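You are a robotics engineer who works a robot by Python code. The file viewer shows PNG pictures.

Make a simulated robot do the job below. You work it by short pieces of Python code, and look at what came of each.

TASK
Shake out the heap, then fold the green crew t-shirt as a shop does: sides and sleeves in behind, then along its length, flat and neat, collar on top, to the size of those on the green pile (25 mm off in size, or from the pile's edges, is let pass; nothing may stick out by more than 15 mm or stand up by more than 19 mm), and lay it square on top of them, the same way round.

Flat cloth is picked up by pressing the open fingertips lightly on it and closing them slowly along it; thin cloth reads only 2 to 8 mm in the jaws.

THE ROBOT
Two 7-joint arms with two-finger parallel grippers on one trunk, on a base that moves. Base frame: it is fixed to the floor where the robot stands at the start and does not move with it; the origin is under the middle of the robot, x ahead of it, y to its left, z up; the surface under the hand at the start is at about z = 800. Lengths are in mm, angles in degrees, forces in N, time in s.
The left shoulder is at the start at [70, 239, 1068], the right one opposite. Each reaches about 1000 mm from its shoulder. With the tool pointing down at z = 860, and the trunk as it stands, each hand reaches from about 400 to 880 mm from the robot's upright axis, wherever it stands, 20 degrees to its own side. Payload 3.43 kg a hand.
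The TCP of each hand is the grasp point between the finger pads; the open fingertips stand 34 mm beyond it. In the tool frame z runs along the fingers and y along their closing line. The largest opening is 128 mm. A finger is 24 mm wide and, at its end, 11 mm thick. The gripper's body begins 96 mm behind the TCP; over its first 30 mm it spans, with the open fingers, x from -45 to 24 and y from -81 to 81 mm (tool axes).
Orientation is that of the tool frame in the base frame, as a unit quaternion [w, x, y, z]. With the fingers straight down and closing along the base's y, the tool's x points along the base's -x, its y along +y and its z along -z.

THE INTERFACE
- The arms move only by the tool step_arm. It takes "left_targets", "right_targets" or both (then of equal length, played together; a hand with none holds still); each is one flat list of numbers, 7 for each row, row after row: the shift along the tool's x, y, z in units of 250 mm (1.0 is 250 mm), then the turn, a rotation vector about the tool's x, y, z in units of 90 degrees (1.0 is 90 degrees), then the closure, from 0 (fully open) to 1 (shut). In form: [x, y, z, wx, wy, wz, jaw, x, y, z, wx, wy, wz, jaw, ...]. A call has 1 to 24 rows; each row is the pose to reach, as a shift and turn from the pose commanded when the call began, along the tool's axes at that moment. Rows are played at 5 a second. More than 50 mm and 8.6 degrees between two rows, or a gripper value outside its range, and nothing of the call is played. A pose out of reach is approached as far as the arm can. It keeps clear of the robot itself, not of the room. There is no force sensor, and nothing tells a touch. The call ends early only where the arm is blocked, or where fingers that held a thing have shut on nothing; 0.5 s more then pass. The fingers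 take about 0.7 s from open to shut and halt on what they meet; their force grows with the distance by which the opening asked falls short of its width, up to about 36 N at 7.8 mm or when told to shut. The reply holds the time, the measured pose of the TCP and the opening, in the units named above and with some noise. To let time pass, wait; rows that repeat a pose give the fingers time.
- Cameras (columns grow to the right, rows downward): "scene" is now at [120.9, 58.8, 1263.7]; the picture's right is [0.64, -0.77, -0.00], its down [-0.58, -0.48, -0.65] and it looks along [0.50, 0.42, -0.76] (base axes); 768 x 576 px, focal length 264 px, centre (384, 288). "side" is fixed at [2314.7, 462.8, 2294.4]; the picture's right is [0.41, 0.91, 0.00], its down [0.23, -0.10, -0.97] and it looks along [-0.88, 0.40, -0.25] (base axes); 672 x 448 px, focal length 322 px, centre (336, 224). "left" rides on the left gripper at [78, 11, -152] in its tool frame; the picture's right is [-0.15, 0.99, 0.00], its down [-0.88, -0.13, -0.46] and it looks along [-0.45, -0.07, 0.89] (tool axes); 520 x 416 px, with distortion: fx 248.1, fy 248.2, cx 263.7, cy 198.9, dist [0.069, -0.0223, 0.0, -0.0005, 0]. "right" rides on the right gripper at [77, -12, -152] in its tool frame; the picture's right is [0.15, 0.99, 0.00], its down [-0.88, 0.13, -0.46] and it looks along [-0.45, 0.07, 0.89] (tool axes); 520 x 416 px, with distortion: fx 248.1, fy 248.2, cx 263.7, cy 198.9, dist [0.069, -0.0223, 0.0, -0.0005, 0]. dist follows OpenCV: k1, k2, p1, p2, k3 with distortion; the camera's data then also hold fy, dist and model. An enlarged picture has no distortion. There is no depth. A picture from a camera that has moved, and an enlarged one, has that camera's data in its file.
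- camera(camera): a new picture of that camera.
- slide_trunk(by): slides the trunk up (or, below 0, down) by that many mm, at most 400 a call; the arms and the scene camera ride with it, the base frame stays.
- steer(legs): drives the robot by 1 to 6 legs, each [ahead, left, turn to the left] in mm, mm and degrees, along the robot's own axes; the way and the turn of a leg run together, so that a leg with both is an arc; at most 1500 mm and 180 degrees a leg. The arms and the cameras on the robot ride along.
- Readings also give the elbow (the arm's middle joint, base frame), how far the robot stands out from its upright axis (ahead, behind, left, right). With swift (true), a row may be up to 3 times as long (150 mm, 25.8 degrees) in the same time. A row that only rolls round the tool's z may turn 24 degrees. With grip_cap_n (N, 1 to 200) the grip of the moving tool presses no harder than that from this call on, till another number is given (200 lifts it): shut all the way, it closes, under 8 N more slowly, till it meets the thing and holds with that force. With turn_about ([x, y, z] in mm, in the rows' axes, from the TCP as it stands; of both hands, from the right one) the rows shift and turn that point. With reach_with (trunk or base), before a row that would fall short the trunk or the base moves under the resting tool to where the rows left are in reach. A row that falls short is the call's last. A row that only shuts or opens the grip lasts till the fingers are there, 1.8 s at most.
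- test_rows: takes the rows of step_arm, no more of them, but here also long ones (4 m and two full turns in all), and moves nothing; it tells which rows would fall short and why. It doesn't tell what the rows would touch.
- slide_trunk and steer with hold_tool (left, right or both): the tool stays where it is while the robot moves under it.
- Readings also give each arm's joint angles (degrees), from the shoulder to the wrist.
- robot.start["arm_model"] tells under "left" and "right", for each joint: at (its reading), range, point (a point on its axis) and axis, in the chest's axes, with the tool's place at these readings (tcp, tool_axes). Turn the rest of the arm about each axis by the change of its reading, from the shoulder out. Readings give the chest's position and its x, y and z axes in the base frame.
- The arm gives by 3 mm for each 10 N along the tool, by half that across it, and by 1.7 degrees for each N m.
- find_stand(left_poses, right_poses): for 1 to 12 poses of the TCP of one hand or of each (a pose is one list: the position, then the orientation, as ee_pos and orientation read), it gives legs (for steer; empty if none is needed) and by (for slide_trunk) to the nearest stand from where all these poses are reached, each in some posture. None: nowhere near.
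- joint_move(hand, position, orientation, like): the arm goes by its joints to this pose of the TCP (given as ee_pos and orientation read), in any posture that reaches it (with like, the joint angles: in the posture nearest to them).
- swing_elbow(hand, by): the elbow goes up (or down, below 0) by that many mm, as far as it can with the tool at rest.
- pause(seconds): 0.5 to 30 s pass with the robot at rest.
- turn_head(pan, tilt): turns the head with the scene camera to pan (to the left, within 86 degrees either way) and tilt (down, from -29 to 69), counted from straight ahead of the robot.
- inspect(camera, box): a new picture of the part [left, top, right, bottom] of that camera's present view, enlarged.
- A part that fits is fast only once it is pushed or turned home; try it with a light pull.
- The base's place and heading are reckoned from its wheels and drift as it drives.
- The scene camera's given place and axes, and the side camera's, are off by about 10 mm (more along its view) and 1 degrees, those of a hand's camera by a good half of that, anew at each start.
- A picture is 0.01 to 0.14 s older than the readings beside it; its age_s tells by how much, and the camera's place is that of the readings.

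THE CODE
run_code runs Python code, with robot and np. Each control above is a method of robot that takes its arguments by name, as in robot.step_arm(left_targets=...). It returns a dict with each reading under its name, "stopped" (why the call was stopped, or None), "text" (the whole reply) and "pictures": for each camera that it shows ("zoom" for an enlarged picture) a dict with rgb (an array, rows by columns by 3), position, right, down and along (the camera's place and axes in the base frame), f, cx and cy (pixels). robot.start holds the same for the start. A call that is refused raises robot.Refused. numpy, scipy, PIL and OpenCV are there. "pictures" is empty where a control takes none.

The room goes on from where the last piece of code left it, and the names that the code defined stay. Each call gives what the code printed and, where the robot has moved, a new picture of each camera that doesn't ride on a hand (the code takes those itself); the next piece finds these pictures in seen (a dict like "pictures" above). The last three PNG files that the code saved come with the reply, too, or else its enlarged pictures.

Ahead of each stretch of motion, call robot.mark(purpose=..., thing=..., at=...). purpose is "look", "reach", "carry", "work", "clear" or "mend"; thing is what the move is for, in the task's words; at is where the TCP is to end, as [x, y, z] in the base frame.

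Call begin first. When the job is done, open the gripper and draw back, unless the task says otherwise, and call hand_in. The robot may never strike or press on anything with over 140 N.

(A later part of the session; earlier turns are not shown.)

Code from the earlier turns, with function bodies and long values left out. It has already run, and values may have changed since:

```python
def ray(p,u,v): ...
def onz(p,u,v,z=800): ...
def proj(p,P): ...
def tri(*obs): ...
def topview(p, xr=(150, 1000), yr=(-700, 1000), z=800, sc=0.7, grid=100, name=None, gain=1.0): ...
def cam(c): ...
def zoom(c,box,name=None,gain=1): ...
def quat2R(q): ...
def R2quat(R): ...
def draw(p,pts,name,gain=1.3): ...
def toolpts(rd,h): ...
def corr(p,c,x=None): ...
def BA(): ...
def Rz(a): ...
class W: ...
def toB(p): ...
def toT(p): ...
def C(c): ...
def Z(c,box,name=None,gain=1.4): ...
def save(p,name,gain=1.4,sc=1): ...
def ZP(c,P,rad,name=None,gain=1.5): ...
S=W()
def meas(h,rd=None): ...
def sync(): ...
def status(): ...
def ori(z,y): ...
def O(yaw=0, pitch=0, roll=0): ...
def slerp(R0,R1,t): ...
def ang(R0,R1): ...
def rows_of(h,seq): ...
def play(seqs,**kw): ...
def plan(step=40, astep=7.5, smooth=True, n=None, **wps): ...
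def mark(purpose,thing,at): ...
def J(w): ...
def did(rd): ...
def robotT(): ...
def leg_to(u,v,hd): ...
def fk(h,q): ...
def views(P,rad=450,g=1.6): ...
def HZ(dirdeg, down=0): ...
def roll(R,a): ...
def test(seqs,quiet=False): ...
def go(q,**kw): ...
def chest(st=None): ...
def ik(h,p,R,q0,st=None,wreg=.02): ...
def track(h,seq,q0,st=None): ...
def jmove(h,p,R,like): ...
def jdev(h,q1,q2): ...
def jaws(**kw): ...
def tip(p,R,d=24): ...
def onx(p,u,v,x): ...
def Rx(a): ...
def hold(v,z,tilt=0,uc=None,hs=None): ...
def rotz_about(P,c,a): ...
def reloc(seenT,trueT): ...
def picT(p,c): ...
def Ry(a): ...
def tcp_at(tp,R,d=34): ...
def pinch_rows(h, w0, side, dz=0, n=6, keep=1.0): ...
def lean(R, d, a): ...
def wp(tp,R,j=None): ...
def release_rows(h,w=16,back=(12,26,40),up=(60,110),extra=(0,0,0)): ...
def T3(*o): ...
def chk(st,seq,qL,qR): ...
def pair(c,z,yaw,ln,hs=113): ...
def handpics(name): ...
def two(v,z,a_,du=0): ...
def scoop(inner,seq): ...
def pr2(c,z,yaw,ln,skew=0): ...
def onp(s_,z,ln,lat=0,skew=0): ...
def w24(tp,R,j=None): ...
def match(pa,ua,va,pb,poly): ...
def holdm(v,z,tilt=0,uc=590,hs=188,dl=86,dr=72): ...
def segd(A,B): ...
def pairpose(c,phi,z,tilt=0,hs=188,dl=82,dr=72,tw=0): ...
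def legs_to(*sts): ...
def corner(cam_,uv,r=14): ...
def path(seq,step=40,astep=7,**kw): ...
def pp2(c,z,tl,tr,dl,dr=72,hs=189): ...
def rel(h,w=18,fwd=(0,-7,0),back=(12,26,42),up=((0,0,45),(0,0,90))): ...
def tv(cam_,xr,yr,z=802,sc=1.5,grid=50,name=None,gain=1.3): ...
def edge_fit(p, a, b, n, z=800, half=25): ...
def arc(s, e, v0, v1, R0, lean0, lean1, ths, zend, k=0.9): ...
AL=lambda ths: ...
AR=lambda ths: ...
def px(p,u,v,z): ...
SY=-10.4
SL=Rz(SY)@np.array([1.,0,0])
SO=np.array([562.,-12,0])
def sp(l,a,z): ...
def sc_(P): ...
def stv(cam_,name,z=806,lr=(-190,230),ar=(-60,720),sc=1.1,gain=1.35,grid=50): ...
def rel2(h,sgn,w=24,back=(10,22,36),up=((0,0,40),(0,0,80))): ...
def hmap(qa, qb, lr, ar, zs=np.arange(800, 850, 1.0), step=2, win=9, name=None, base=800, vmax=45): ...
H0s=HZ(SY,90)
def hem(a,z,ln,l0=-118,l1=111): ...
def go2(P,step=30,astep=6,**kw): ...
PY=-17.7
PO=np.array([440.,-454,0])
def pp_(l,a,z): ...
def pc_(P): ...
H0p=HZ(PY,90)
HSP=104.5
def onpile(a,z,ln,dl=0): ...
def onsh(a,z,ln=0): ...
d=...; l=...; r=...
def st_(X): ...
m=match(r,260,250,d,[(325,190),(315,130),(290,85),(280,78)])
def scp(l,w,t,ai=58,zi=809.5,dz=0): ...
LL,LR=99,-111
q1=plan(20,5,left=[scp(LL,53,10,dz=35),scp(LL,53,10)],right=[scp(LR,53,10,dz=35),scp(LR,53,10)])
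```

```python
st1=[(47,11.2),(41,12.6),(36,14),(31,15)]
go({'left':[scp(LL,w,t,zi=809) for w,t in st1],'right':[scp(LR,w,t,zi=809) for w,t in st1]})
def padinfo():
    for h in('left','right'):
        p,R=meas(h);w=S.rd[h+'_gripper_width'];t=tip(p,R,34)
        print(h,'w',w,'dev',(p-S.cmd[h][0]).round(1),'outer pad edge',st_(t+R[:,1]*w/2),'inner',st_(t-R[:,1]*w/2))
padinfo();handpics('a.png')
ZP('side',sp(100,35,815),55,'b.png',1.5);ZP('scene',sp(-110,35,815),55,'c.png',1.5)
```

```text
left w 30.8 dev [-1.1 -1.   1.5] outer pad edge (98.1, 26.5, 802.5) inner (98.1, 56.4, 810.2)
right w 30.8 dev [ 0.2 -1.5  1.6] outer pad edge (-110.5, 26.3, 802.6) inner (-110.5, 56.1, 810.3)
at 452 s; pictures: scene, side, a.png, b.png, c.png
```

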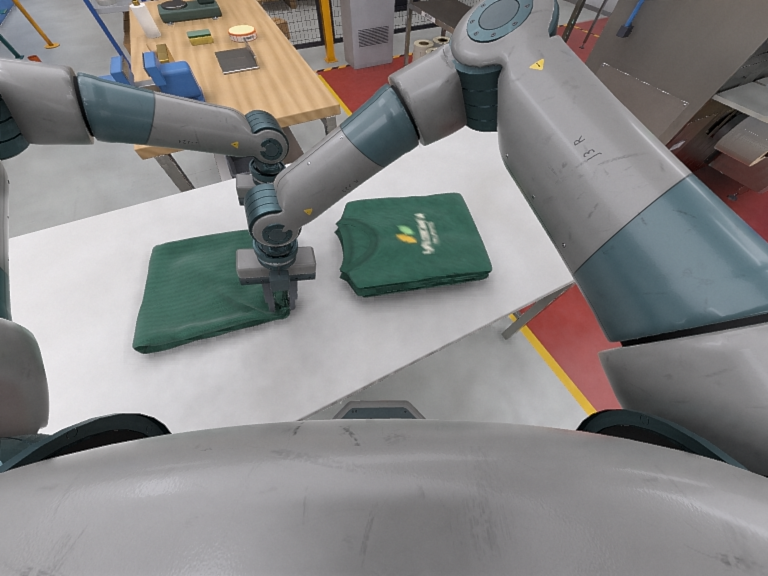

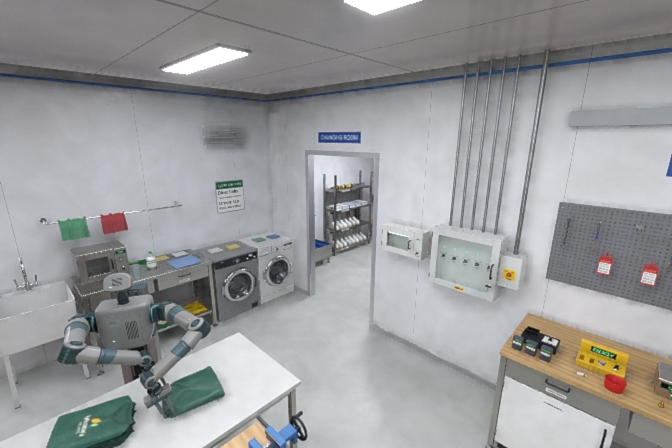

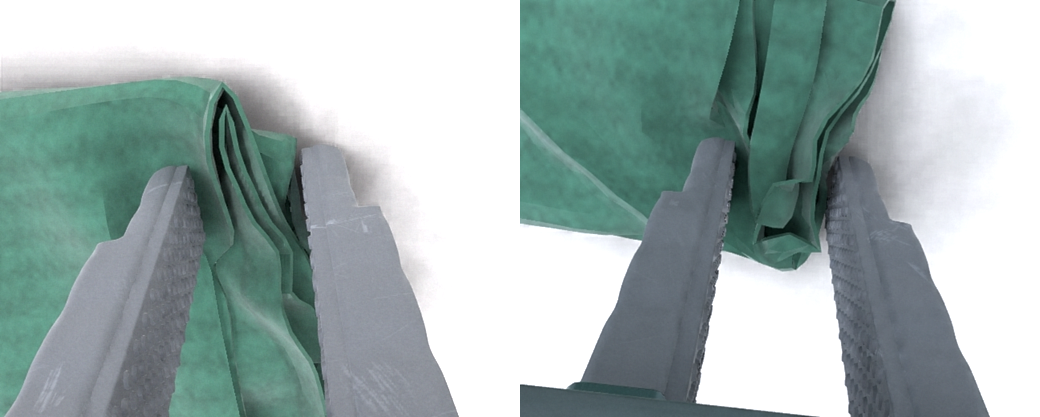

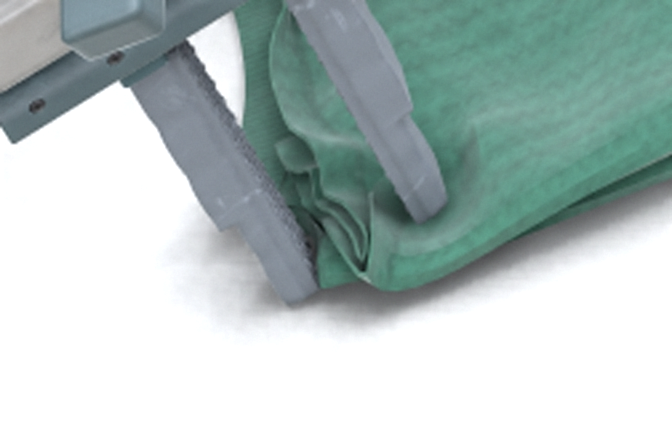

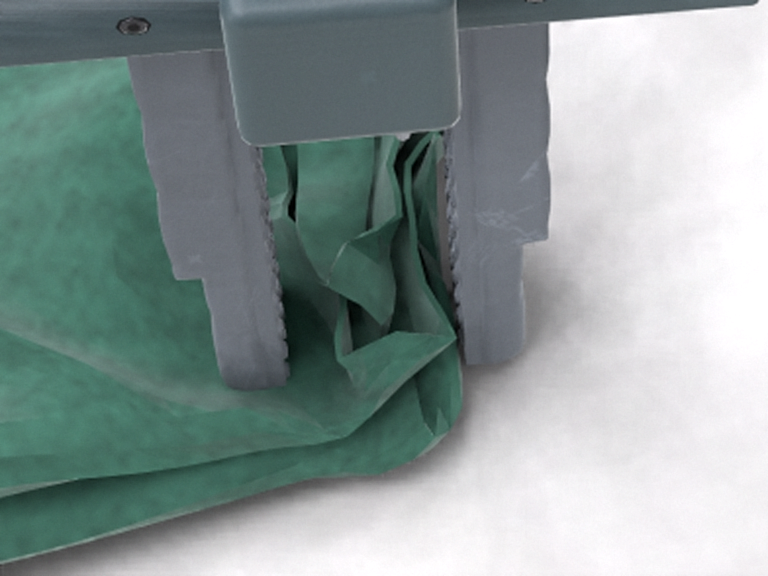

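```python
st2=[(25,15,808),(19,15,807.3),(13,15,806.8),(0,15,806.8),(0,15,806.8)]
go({'left':[scp(LL,w,t,zi=z) for w,t,z in st2],'right':[scp(LR,w,t,zi=z) for w,t,z in st2]})
padinfo();handpics('a.png')
ZP('side',sp(100,45,815),55,'b.png',1.5);ZP('scene',sp(-110,45,815),55,'c.png',1.5)
```

```text
left w 8.4 dev [-0.6 -1.   1.8] outer pad edge (98.6, 49.5, 806.6) inner (98.6, 57.6, 808.7)
right w 7.6 dev [ 0.6 -1.3  2.5] outer pad edge (-110.1, 49.8, 807.4) inner (-110.0, 57.1, 809.4)
at 453 s; pictures: scene, side, a.png, b.png, c.png
```

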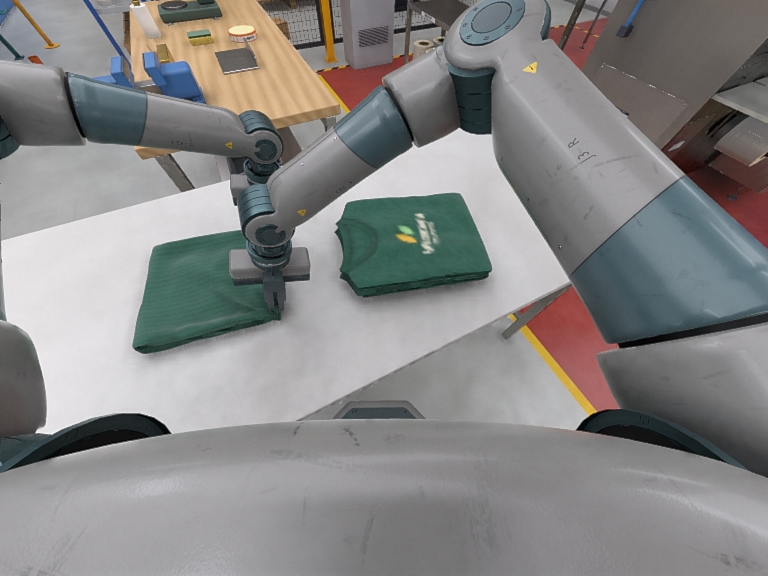

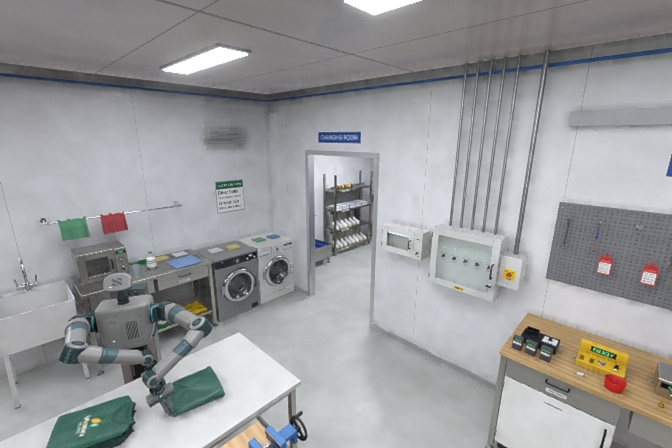

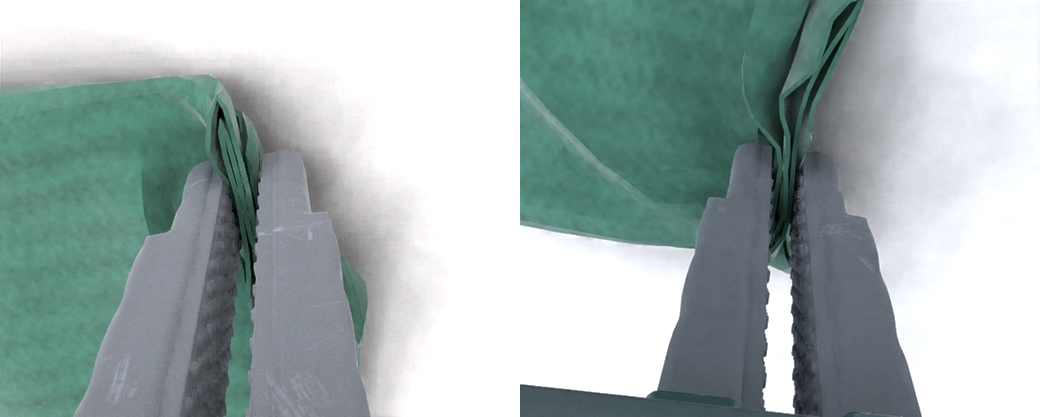

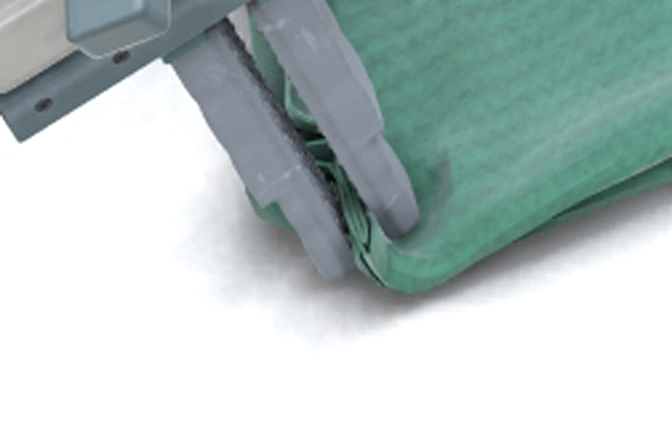

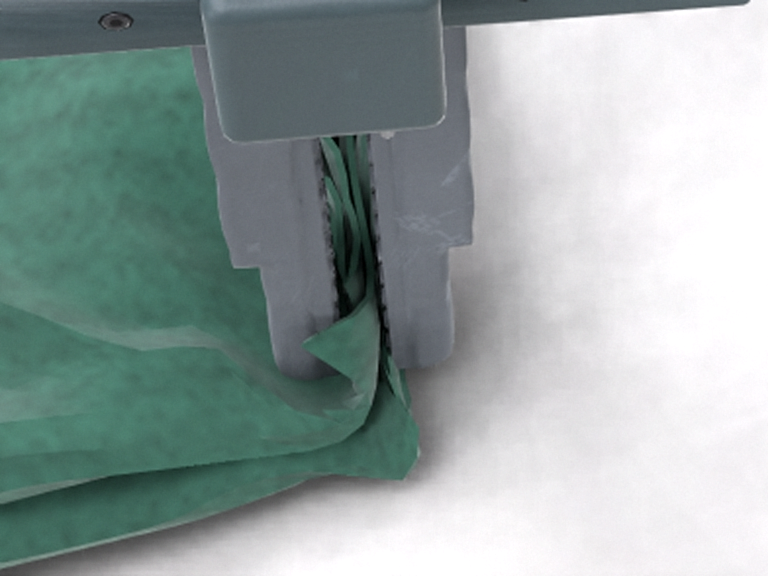

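```python
def onsh2(a,z,ln=0):
    R=lean(H0s,SY-90,ln);return wp(sp(LL,a,z),R,1.0),wp(sp(LR,a,z),R,1.0)
mark('carry',"green crew t-shirt",pp_(104,290,900))
go2([onsh2(56,830,-15),onsh2(62,872,-14)],16);status()
handpics('a.png')
ZP('side',sp(40,70,840),120,'b.png',1.6);ZP('scene',sp(-110,70,840),90,'c.png',1.6)
```

```text
left [668.6  23.3 904.5] z [0.04, 0.24, -0.97] y [-0.18, -0.95, -0.24] w 8.0 q [106, 39, -118, 101, -85, 83, 74] elb [ 589.4  280.  1249. ]
right [462.8  61.1 904.8] z [0.04, 0.24, -0.97] y [-0.18, -0.95, -0.24] w 6.8 q [105, -11, -109, 102, -80, 52, 93] elb [ 374.2 -299.  1265. ]
t 455.0 robot [ 5.5 26. ] -26.2 chest z 1166.9 stopped None
at 456 s; pictures: scene, side, a.png, b.png, c.png
```

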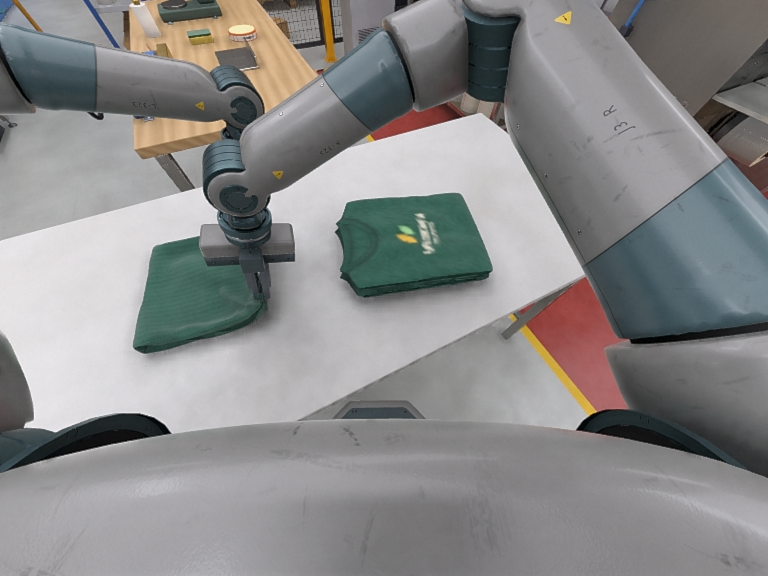

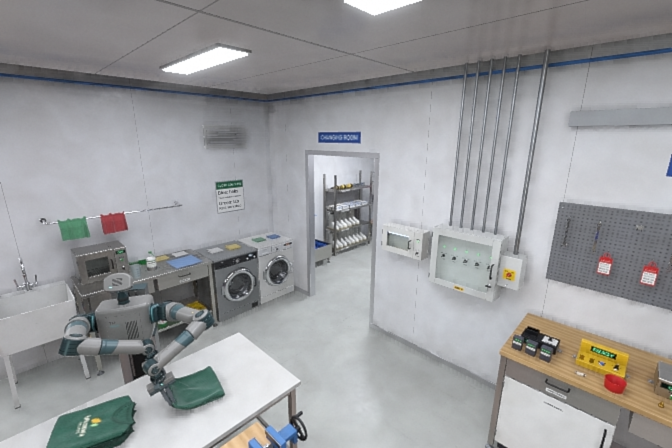

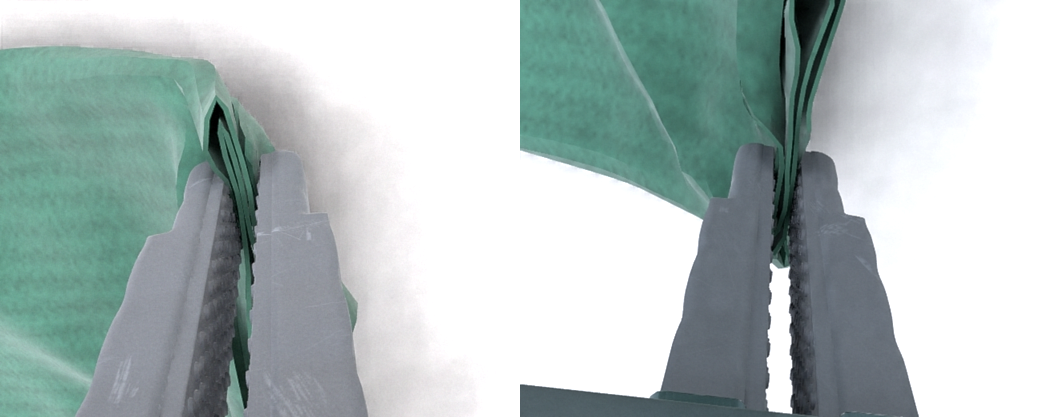

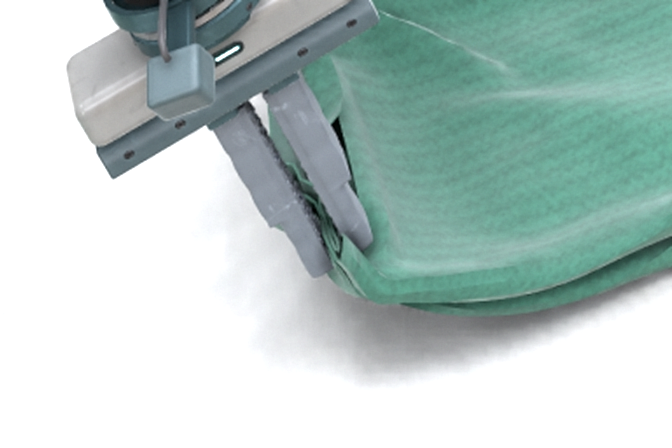

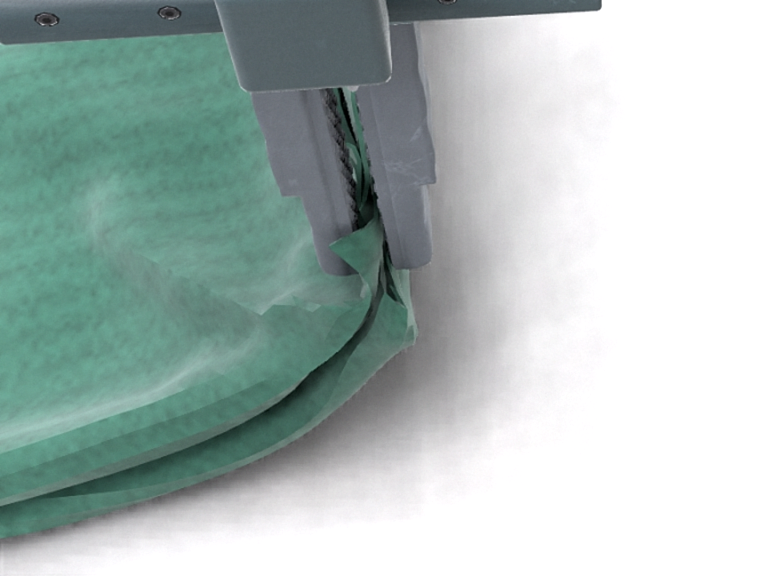

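```python
a=ZP('scene',sp(-115,60,878),36,'a.png',2.0)
b=ZP('side',sp(105,60,875),42,'b.png',2.0)
r=Z('right',[215,110,325,230],'c.png',1.9)
```

```text
at 457 s; pictures: a.png, b.png, c.png
```

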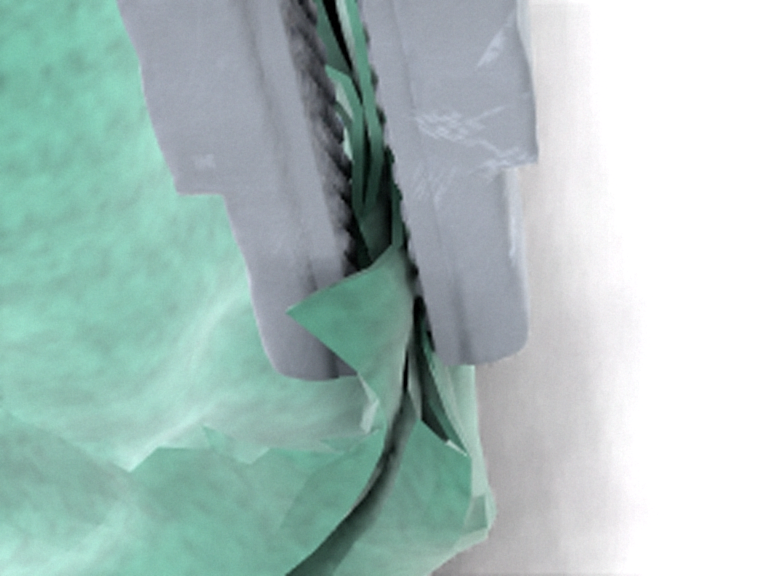

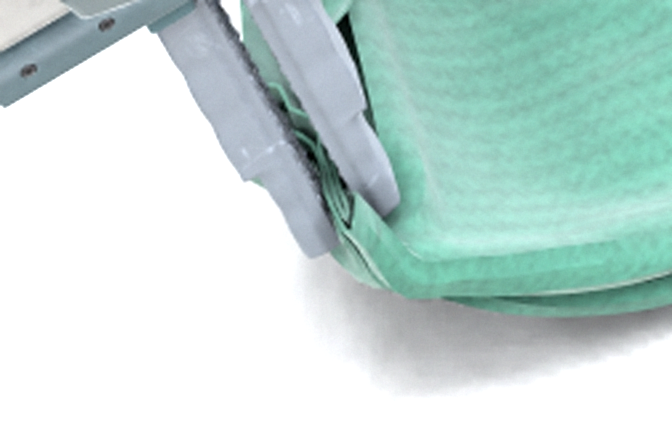

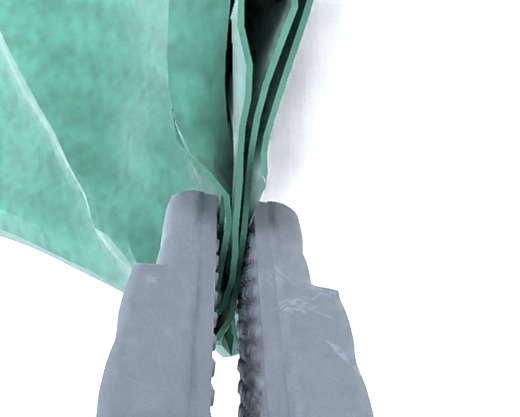

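```python
go2([onsh2(80,940,-13),onsh2(100,1020,-10)],22);status()
a=ZP('scene',sp(-115,100,1022),36,'a.png',2.0)
b=ZP('side',sp(0,130,930),200,'b.png',1.6)
c=ZP('scene',sp(-50,150,920),220,'c.png',1.5)
```

```text
left [ 675.8   63.8 1052.7] z [0.03, 0.17, -0.99] y [-0.18, -0.97, -0.17] w 7.6 q [119, 46, -113, 102, -75, 94, 66] elb [ 554.9  344.1 1310. ]
right [ 471.1  100.6 1052.9] z [0.03, 0.17, -0.98] y [-0.18, -0.97, -0.18] w 6.8 q [116, -14, -95, 92, -65, 68, 88] elb [ 353.5 -257.6 1342. ]
t 459.4 robot [ 5.5 26. ] -26.2 chest z 1167.0 stopped None
at 460 s; pictures: scene, side, a.png, b.png, c.png
```

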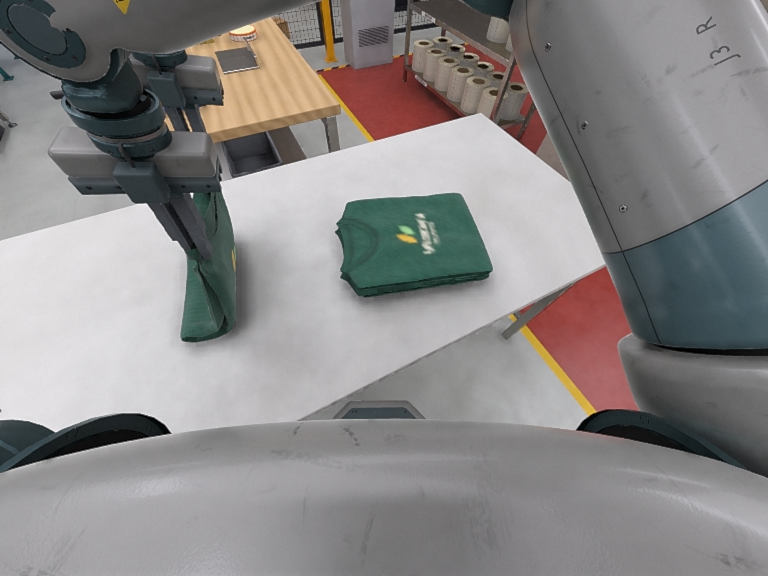

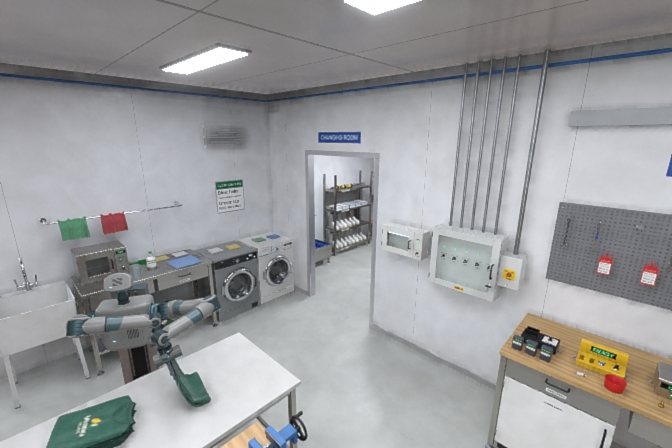

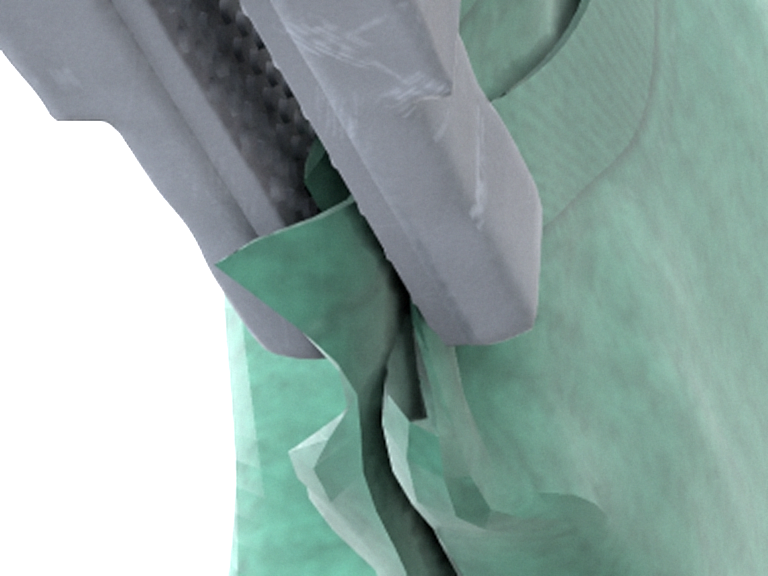

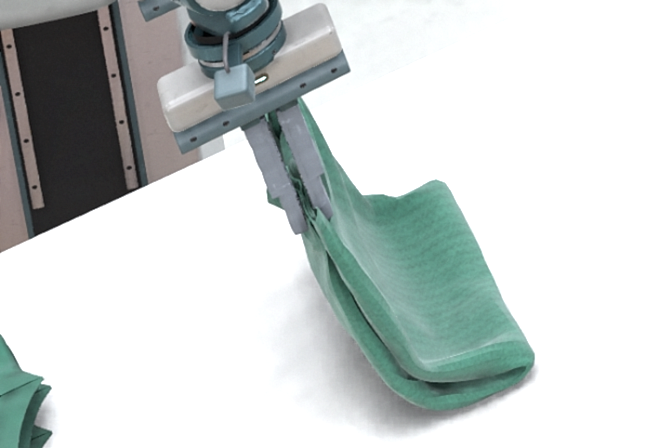

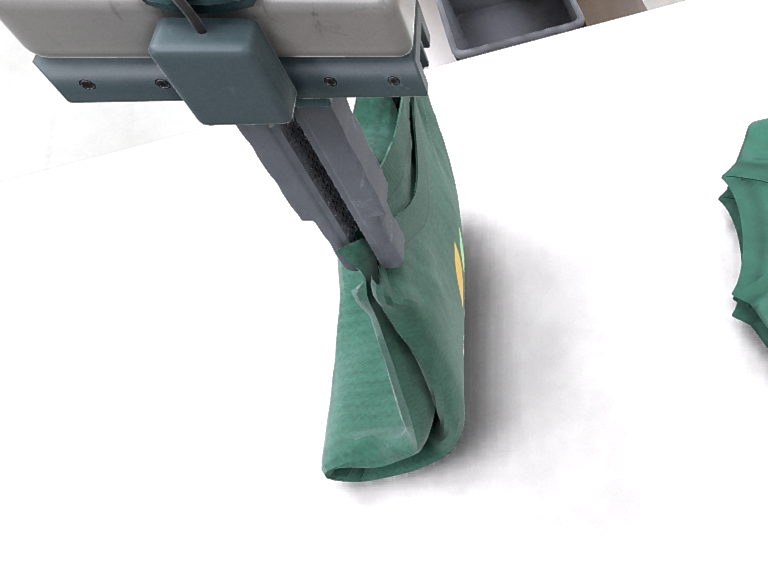

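```python
go2([onsh2(100,1080,-8),onsh2(85,1135,-4),onsh2(55,1180,0)],18);status()
a=ZP('scene',sp(-115,55,1180),50,'a.png',2.0)
b=ZP('side',sp(0,70,1030),220,'b.png',1.6)
c=ZP('scene',sp(-20,60,1000),220,'c.png',1.5)
```

```text
left [ 669.2   24.7 1214.1] z [-0.0, -0.0, -1.0] y [-0.18, -0.98, 0.0] w 7.6 q [128, 42, -105, 88, -63, 102, 61] elb [ 534.1  325.  1369. ]
right [ 462.3   62.5 1213.6] z [-0.0, 0.0, -1.0] y [-0.18, -0.98, -0.0] w 6.8 q [128, -14, -86, 79, -52, 92, 79] elb [ 307.7 -240.  1423. ]
t 463.1 robot [ 5.5 26. ] -26.2 chest z 1167.0 stopped None
at 464 s; pictures: scene, side, a.png, b.png, c.png
```

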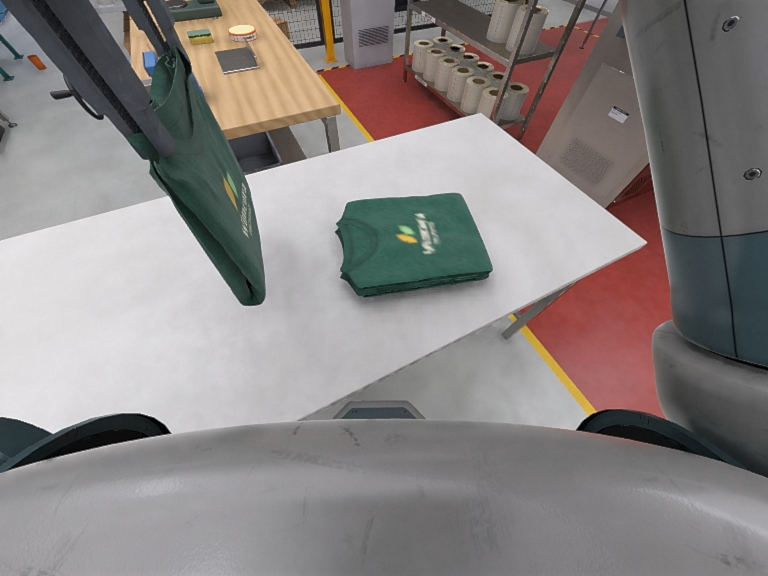

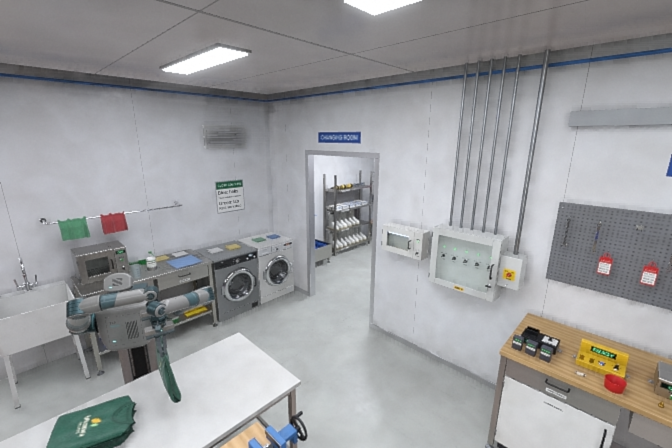

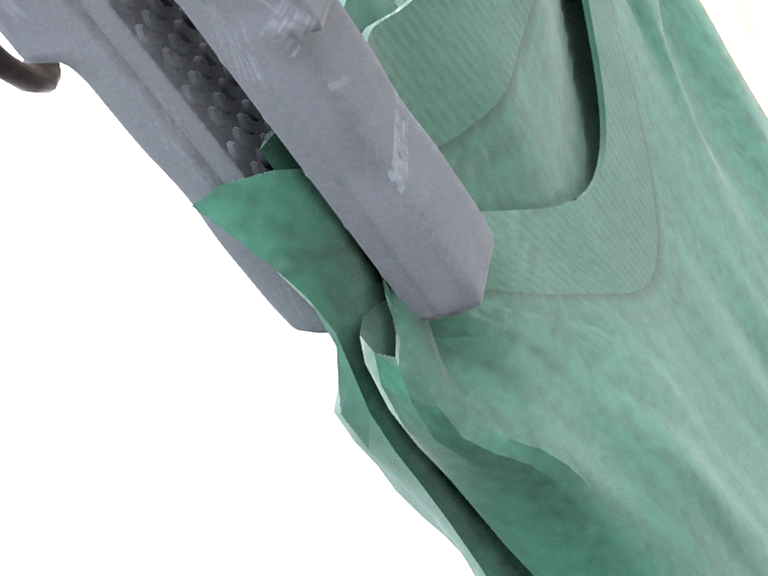

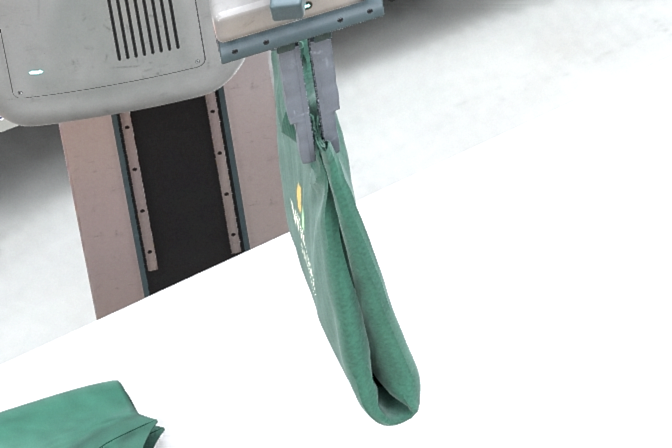

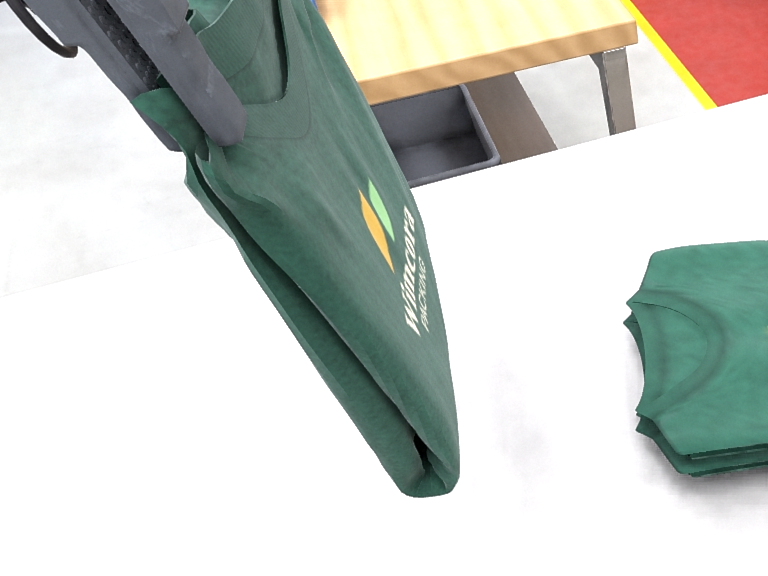

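```python
def onlat(p,u,v,lat):
    o,d=ray(p,u,v);t=(lat-(o-SO)@SL)/(d@SL);return st_(o+t*d)
print('far bottom',onlat(b,392,424,138),'near bottom',onlat(c,428,496,-146))
print('near faces',onlat(c,400,480,-146),onlat(c,458,478,-146))
def ev(st,pose,qL,qR):
    (pl,Rl_),(pr,Rr_)=pose
    qL,e,m=ik('left',tcp_at(pl,Rl_),Rl_,qL,st);qR,e2,m2=ik('right',tcp_at(pr,Rr_),Rr_,qR,st)
    a_,_,PL_=fk('left',qL);b_,_,PR_=fk('right',qR)
    return qL,qR,max(e,e2),min(m,m2),segd(list(PL_)+[a_],list(PR_)+[b_])
qLa=np.array([106,15,-97,80,-64,63,68.]);qRa=np.array([125,11,-116,116,-62,89,81.])
for st in [(5,26,-26,1167),(5,120,-26,1167),(20,200,-26,1167),(30,200,-40,1167),(30,280,-40,1167),(40,140,-35,1167)]:
    print(st);qL,qR=qLa,qRa
    for ps_ in [(170,1010,32),(240,930,48),(288,872,62)]:
        qL,qR,e,m,g=ev(st,onpile(*ps_),qL,qR);print('   ',ps_,qL.round(),qR.round(),round(e),round(m),round(g))
for st in [(5,26,-26,1167),(5,-60,-26,1167),(5,-120,-26,1167)]:
    print(st);qL,qR=qLa,qRa
    for ps_ in [(-20,1160,5),(-20,1128,10),(80,1085,22),(170,1010,32)]:
        qL,qR,e,m,g=ev(st,onpile(*ps_),qL,qR);print('   ',ps_,qL.round(),qR.round(),round(e),round(m),round(g))
```

```text
far bottom (138.0, 78.7, 900.9) near bottom (-146.0, 73.9, 896.1)
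near faces (-146.0, 82.1, 927.3) (-146.0, 44.7, 912.0)
(5, 26, -26, 1167)
    (170, 1010, 32) [100.  22. -95.  84. -68.  60.  67.] [ 125.    4. -117.  111.  -65.   90.   83.] 0 25 197
    (240, 930, 48) [ 83.  37. -89.  93. -68.  46.  53.] [ 111.  -16. -120.   97.  -68.  102.   91.] 0 7 188
    (288, 872, 62) [ 64.  44. -76.  90. -56.  42.  28.] [  97.  -21. -121.   86.  -76.  113.   94.] 42 2 195
(5, 120, -26, 1167)
    (170, 1010, 32) [ 98.   8. -94.  66. -67.  62.  62.] [ 124.   15. -121.  113.  -72.   92.   76.] 0 23 190
    (240, 930, 48) [ 84.  25. -88.  81. -69.  46.  53.] [ 113.   -6. -126.  103.  -73.   98.   87.] 0 17 189
    (288, 872, 62) [ 67.  32. -77.  81. -61.  41.  32.] [ 100.  -19. -130.   87.  -76.  110.   89.] 0 4 173
(20, 200, -26, 1167)
    (170, 1010, 32) [ 97.  -5. -93.  46. -65.  65.  56.] [ 124.   25. -123.  115.  -79.   94.   69.] 0 18 180
    (240, 930, 48) [ 84.  14. -88.  70. -69.  46.  53.] [ 114.    4. -128.  109.  -80.   97.   84.] 0 18 188
    (288, 872, 62) [ 68.  22. -77.  73. -64.  40.  34.] [ 103.  -11. -134.   96.  -79.  105.   88.] 0 10 177
(30, 200, -40, 1167)
    (170, 1010, 32) [ 99.  18. -96.  70. -70.  59.  72.] [ 122.    9. -119.  105.  -78.   91.   62.] 0 24 201
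    (240, 930, 48) [ 85.  35. -92.  88. -76.  40.  66.] [ 112.  -10. -124.   99.  -82.   98.   76.] 0 13 202
    (288, 872, 62) [ 66.  43. -79.  90. -67.  31.  43.] [  98.  -21. -126.   86.  -89.  113.   80.] 2 2 195
(30, 280, -40, 1167)
    (170, 1010, 32) [ 97.   4. -95.  46. -67.  63.  61.] [ 119.   16. -120.  101.  -84.   92.   53.] 0 23 189
    (240, 930, 48) [ 85.  24. -90.  73. -73.  42.  61.] [ 111.   -2. -126.   98.  -89.   97.   69.] 0 18 198
    (288, 872, 62) [ 68.  32. -78.  78. -67.  32.  43.] [ 101.  -15. -132.   88.  -92.  107.   75.] 0 8 192
(40, 140, -35, 1167)
    (170, 1010, 32) [100.  19. -96.  79. -71.  58.  74.] [ 124.   10. -119.  112.  -74.   90.   72.] 0 25 204
    (240, 930, 48) [ 85.  36. -92.  94. -77.  40.  67.] [ 113.  -11. -123.  104.  -76.   98.   85.] 0 12 203
    (288, 872, 62) [ 66.  44. -79.  94. -67.  32.  42.] [  98.  -21. -125.   91.  -82.  113.   89.] 10 2 197
(5, 26, -26, 1167)
    (-20, 1160, 5) [113. -21. -90.  27. -71.  94.  59.] [ 138.   45. -114.  109.  -59.   95.   49.] 55 2 173
    (-20, 1128, 10) [110. -21. -90.  26. -70.  91.  58.] [ 136.   43. -115.  113.  -63.   94.   53.] 33 2 173
    (80, 1085, 22) [105.   2. -90.  61. -68.  78.  67.] [ 133.   23. -116.  116.  -64.   91.   70.] 0 24 194
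    (170, 1010, 32) [ 96.  22. -88.  84. -74.  64.  68.] [ 125.    4. -117.  111.  -65.   90.   83.] 0 25 197
(5, -60, -26, 1167)
    (-20, 1160, 5) [ 116.  -18. -101.   29.  -58.   99.   57.] [ 137.   38. -109.  114.  -54.   92.   61.] 0 5 175
    (-20, 1128, 10) [114. -10. -99.  46. -59.  88.  63.] [ 136.   35. -111.  118.  -58.   91.   65.] 0 13 187
    (80, 1085, 22) [110.  15. -96.  80. -64.  72.  71.] [ 133.   14. -112.  115.  -58.   89.   78.] 0 26 199
    (170, 1010, 32) [ 99.  33. -93.  96. -70.  61.  68.] [ 125.   -6. -113.  107.  -60.   91.   88.] 0 17 198
(5, -120, -26, 1167)
    (-20, 1160, 5) [ 120.   -4. -103.   55.  -54.   91.   66.] [ 137.   32. -105.  116.  -52.   90.   69.] 0 19 190
    (-20, 1128, 10) [ 118.    1. -102.   64.  -57.   83.   69.] [ 135.   29. -107.  119.  -55.   88.   72.] 0 24 196
    (80, 1085, 22) [112.  23. -98.  90. -63.  70.  72.] [ 134.    7. -109.  113.  -54.   87.   83.] 0 28 200
    (170, 1010, 32) [101.  41. -95. 103. -69.  61.  66.] [ 123.  -13. -108.  102.  -58.   94.   92.] 0 10 196
at 464 s; pictures: none, as the robot has not moved
```

```python
mark('carry',"green crew t-shirt",pp_(104,-50,1150))
did(robot.steer(legs=legs_to((5,-120,-26.2))));status()
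def ptv(cam_,name,z=850,lr=(-190,190),ar=(-70,420),sc=1.7,gain=1.4,grid=50):
    p=C(cam_);P=np.array([pp_(l,a,z) for l in lr for a in ar]);uv=proj(p,P);H,Wd=p['rgb'].shape[:2]
    zp=Z(cam_,[max(0,uv[:,0].min()-3),max(0,uv[:,1].min()-3),min(Wd,uv[:,0].max()+3),min(H,uv[:,1].max()+3)])
    q=dict(zp);Rm=Rz(-PY)
    q['position']=Rm@(np.array(zp['position'])-PO)
    for k in('right','down','along'): q[k]=Rm@np.array(zp[k])
    topview(q,lr,ar,z,sc,grid,name,gain);return q
qs=ptv('scene','a.png');qd=ptv('side','b.png')
zp=tv('scene',(150,1020),(-950,400),800,0.6,100,'c.png',1.0)
e1=edge_fit(zp,(977,-850),(977,-300),4);e2=edge_fit(zp,(222,-800),(222,-450),4);e3=edge_fit(zp,(400,-895),(930,-895),4,half=35)
print(e1.round(1).tolist(),e2.round(1).tolist(),e3.round(1).tolist())
```

```text
left [ 669.3 -125.9 1213.9] z [-0.0, -0.0, -1.0] y [-0.19, -0.98, 0.0] w 7.6 q [128, 42, -105, 88, -63, 102, 61] elb [ 535.8  174.7 1369. ]
right [ 462.7  -87.2 1213.5] z [-0.0, -0.0, -1.0] y [-0.19, -0.98, 0.0] w 6.8 q [128, -14, -86, 79, -53, 91, 79] elb [ 307.1 -390.4 1423. ]
t 465.9 robot [   4.7 -123.2] -26.4 chest z 1167.0 stopped None
[[974.0, -850.0], [975.0, -666.7], [975.0, -483.3], [977.0, -300.0]] [[214.5, -800.0], [215.0, -683.3], [215.5, -566.7], [220.5, -450.0]] [[400.0, -903.5], [576.7, -904.0], [753.3, -904.5], [930.0, -906.0]]
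at 467 s; pictures: scene, side, a.png, b.png, c.png
```

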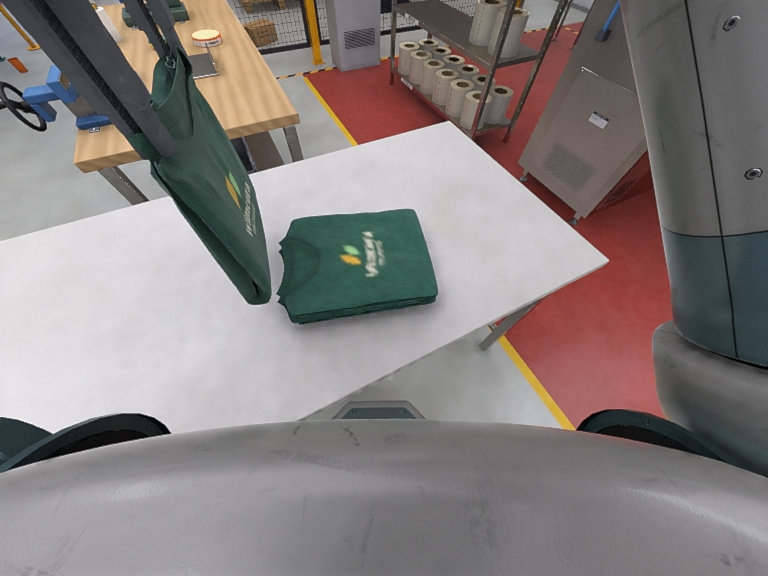

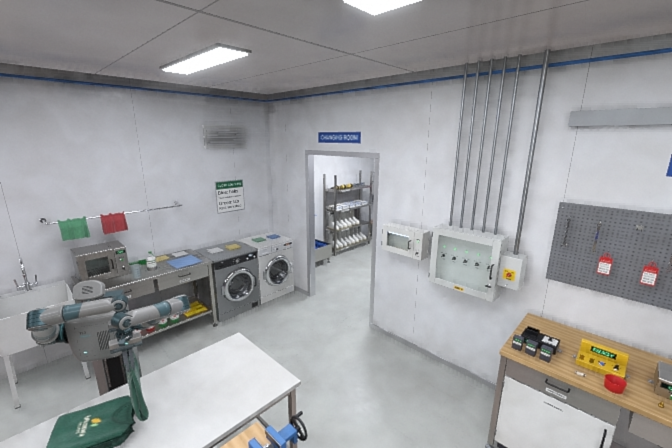

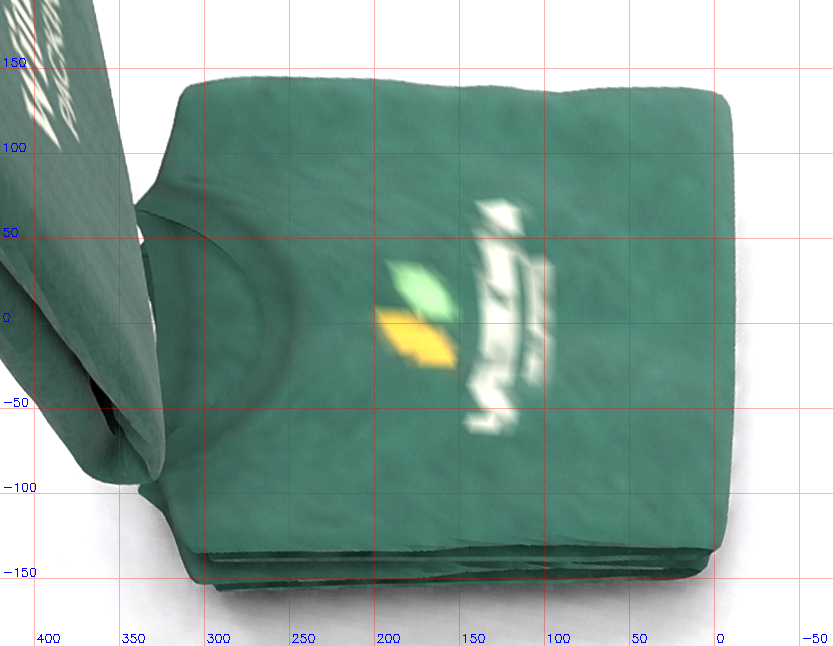

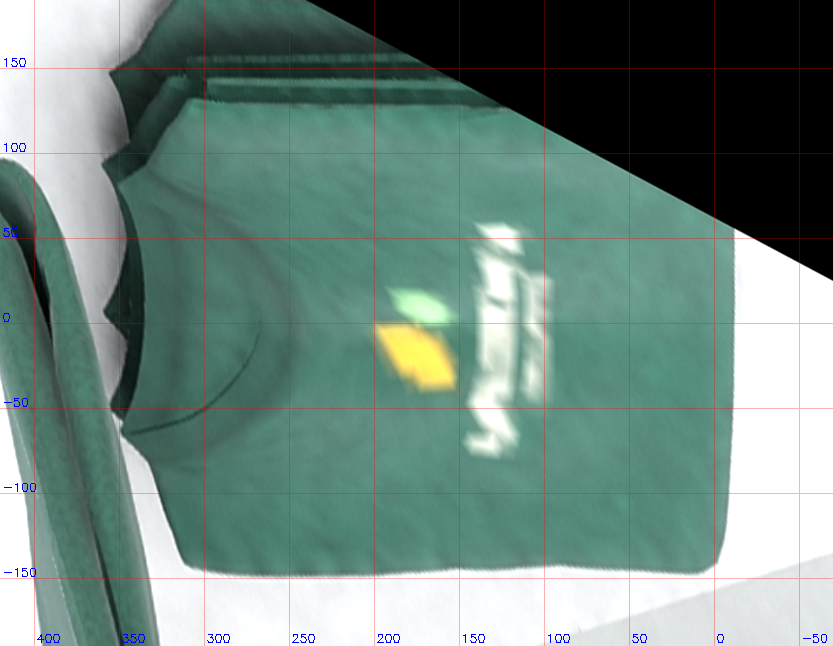

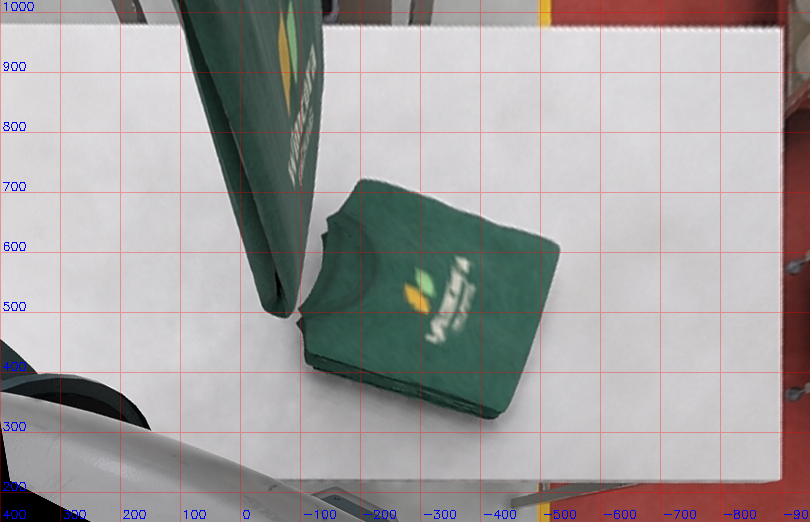

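```python
def onp2(a,z,ln,dl=-2.5,da=0):
    R=lean(H0p,PY-90,ln);return wp(pp_(dl+HSP,a+da,z),R,1.0),wp(pp_(dl-HSP,a-da,z),R,1.0)
def ease(q,n):
    # resample a planned path with gentle start and stop
    out={}
    for h,L in q.items():
        L=[(S.cmd[h][0],S.cmd[h][1],S.jaw[h])]+L;N=len(L)-1;o=[]
        for i in range(1,n+1):
            t=i/n;x=(.35*t+.65*(3*t*t-2*t**3))*N;k=min(int(x),N-1);f=x-k
            o.append((L[k][0]*(1-f)+L[k+1][0]*f,slerp(L[k][1],L[k+1][1],f),L[k][2]*(1-f)+L[k+1][2]*f))
        out[h]=o
    return out
def pl2_(P,step=10,astep=3): return plan(step,astep,left=[p[0] for p in P],right=[p[1] for p in P])
q=ease(pl2_([onp2(150,1182,4),onp2(-50,1172,8),onp2(-66,1150,9),onp2(-66,1112,10)]),22)
go(q);status()
ZP('scene',pp_(-60,-10,900),140,'a.png',1.5)
ZP('side',pp_(0,0,950),200,'b.png',1.5)
```

```text
left [ 520.2 -542.9 1144.6] z [-0.05, -0.17, -0.98] y [-0.3, -0.94, 0.17] w 7.6 q [115, -4, -99, 60, -60, 84, 72] elb [ 493.5 -165.5 1344. ]
right [ 321.1 -479.3 1144.3] z [-0.05, -0.16, -0.99] y [-0.3, -0.94, 0.17] w 6.5 q [124, 37, -94, 123, -61, 99, 76] elb [ 130.  -710.7 1366. ]
t 474.6 robot [   4.7 -123. ] -26.4 chest z 1167.2 stopped None
at 475 s; pictures: scene, side, a.png, b.png
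```

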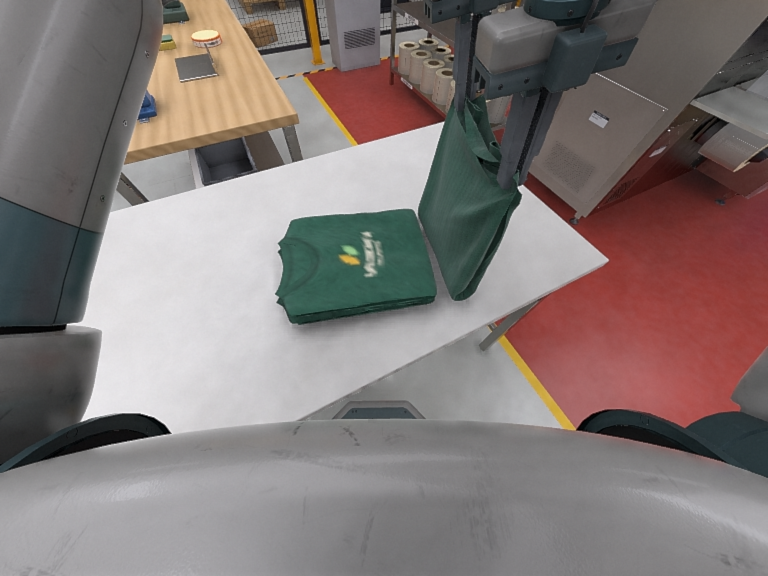

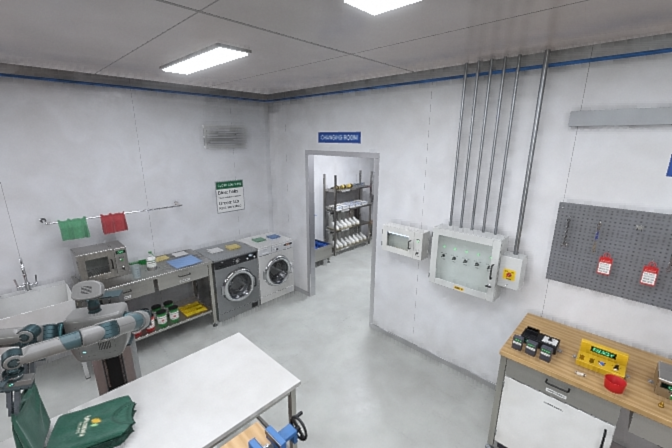

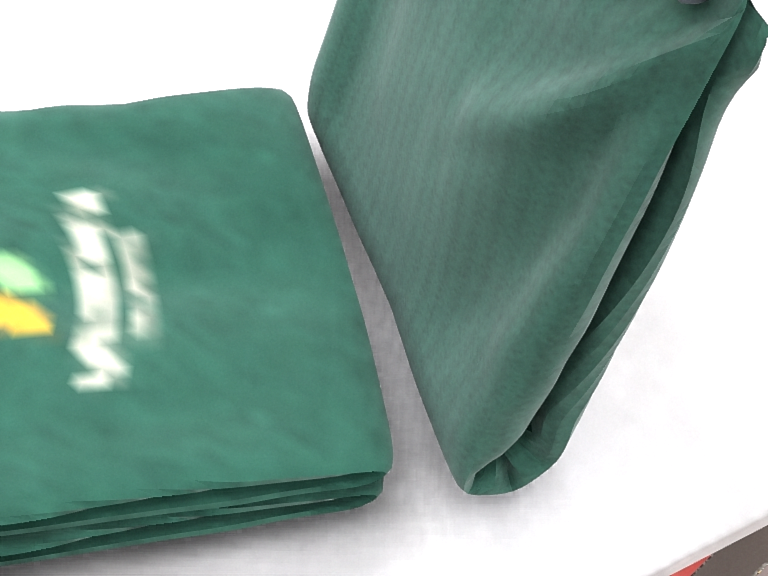

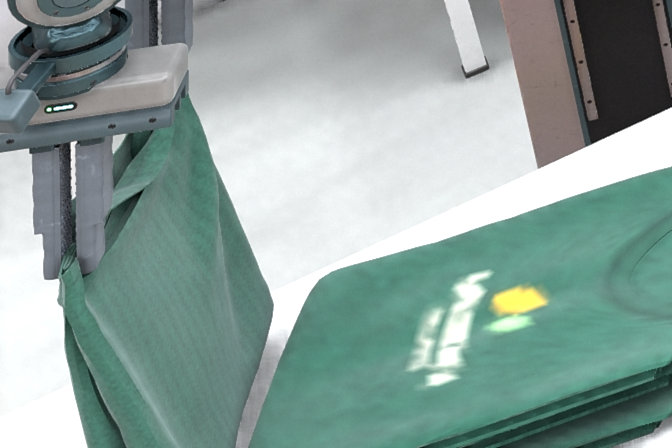

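```python
q=ease(pl2_([onp2(0,1110,14),onp2(55,1102,19),onp2(100,1084,24)]),12)
go(q);status()
ZP('scene',pp_(-60,20,900),140,'a.png',1.5)
ZP('side',pp_(0,50,950),200,'b.png',1.5)
qs=ptv('scene','c.png',z=865,ar=(-70,300))
```

```text
left [ 572.4 -376.5 1114.2] z [-0.13, -0.39, -0.91] y [-0.28, -0.87, 0.41] w 7.6 q [112, 28, -98, 95, -63, 68, 73] elb [ 578.    53.2 1313. ]
right [ 373.7 -313.6 1114.6] z [-0.12, -0.39, -0.91] y [-0.28, -0.87, 0.41] w 6.5 q [124, 5, -98, 112, -58, 98, 92] elb [ 280.2 -528.7 1407. ]
t 478.3 robot [   4.7 -123. ] -26.4 chest z 1166.9 stopped None
at 478 s; pictures: scene, side, a.png, b.png, c.png
```

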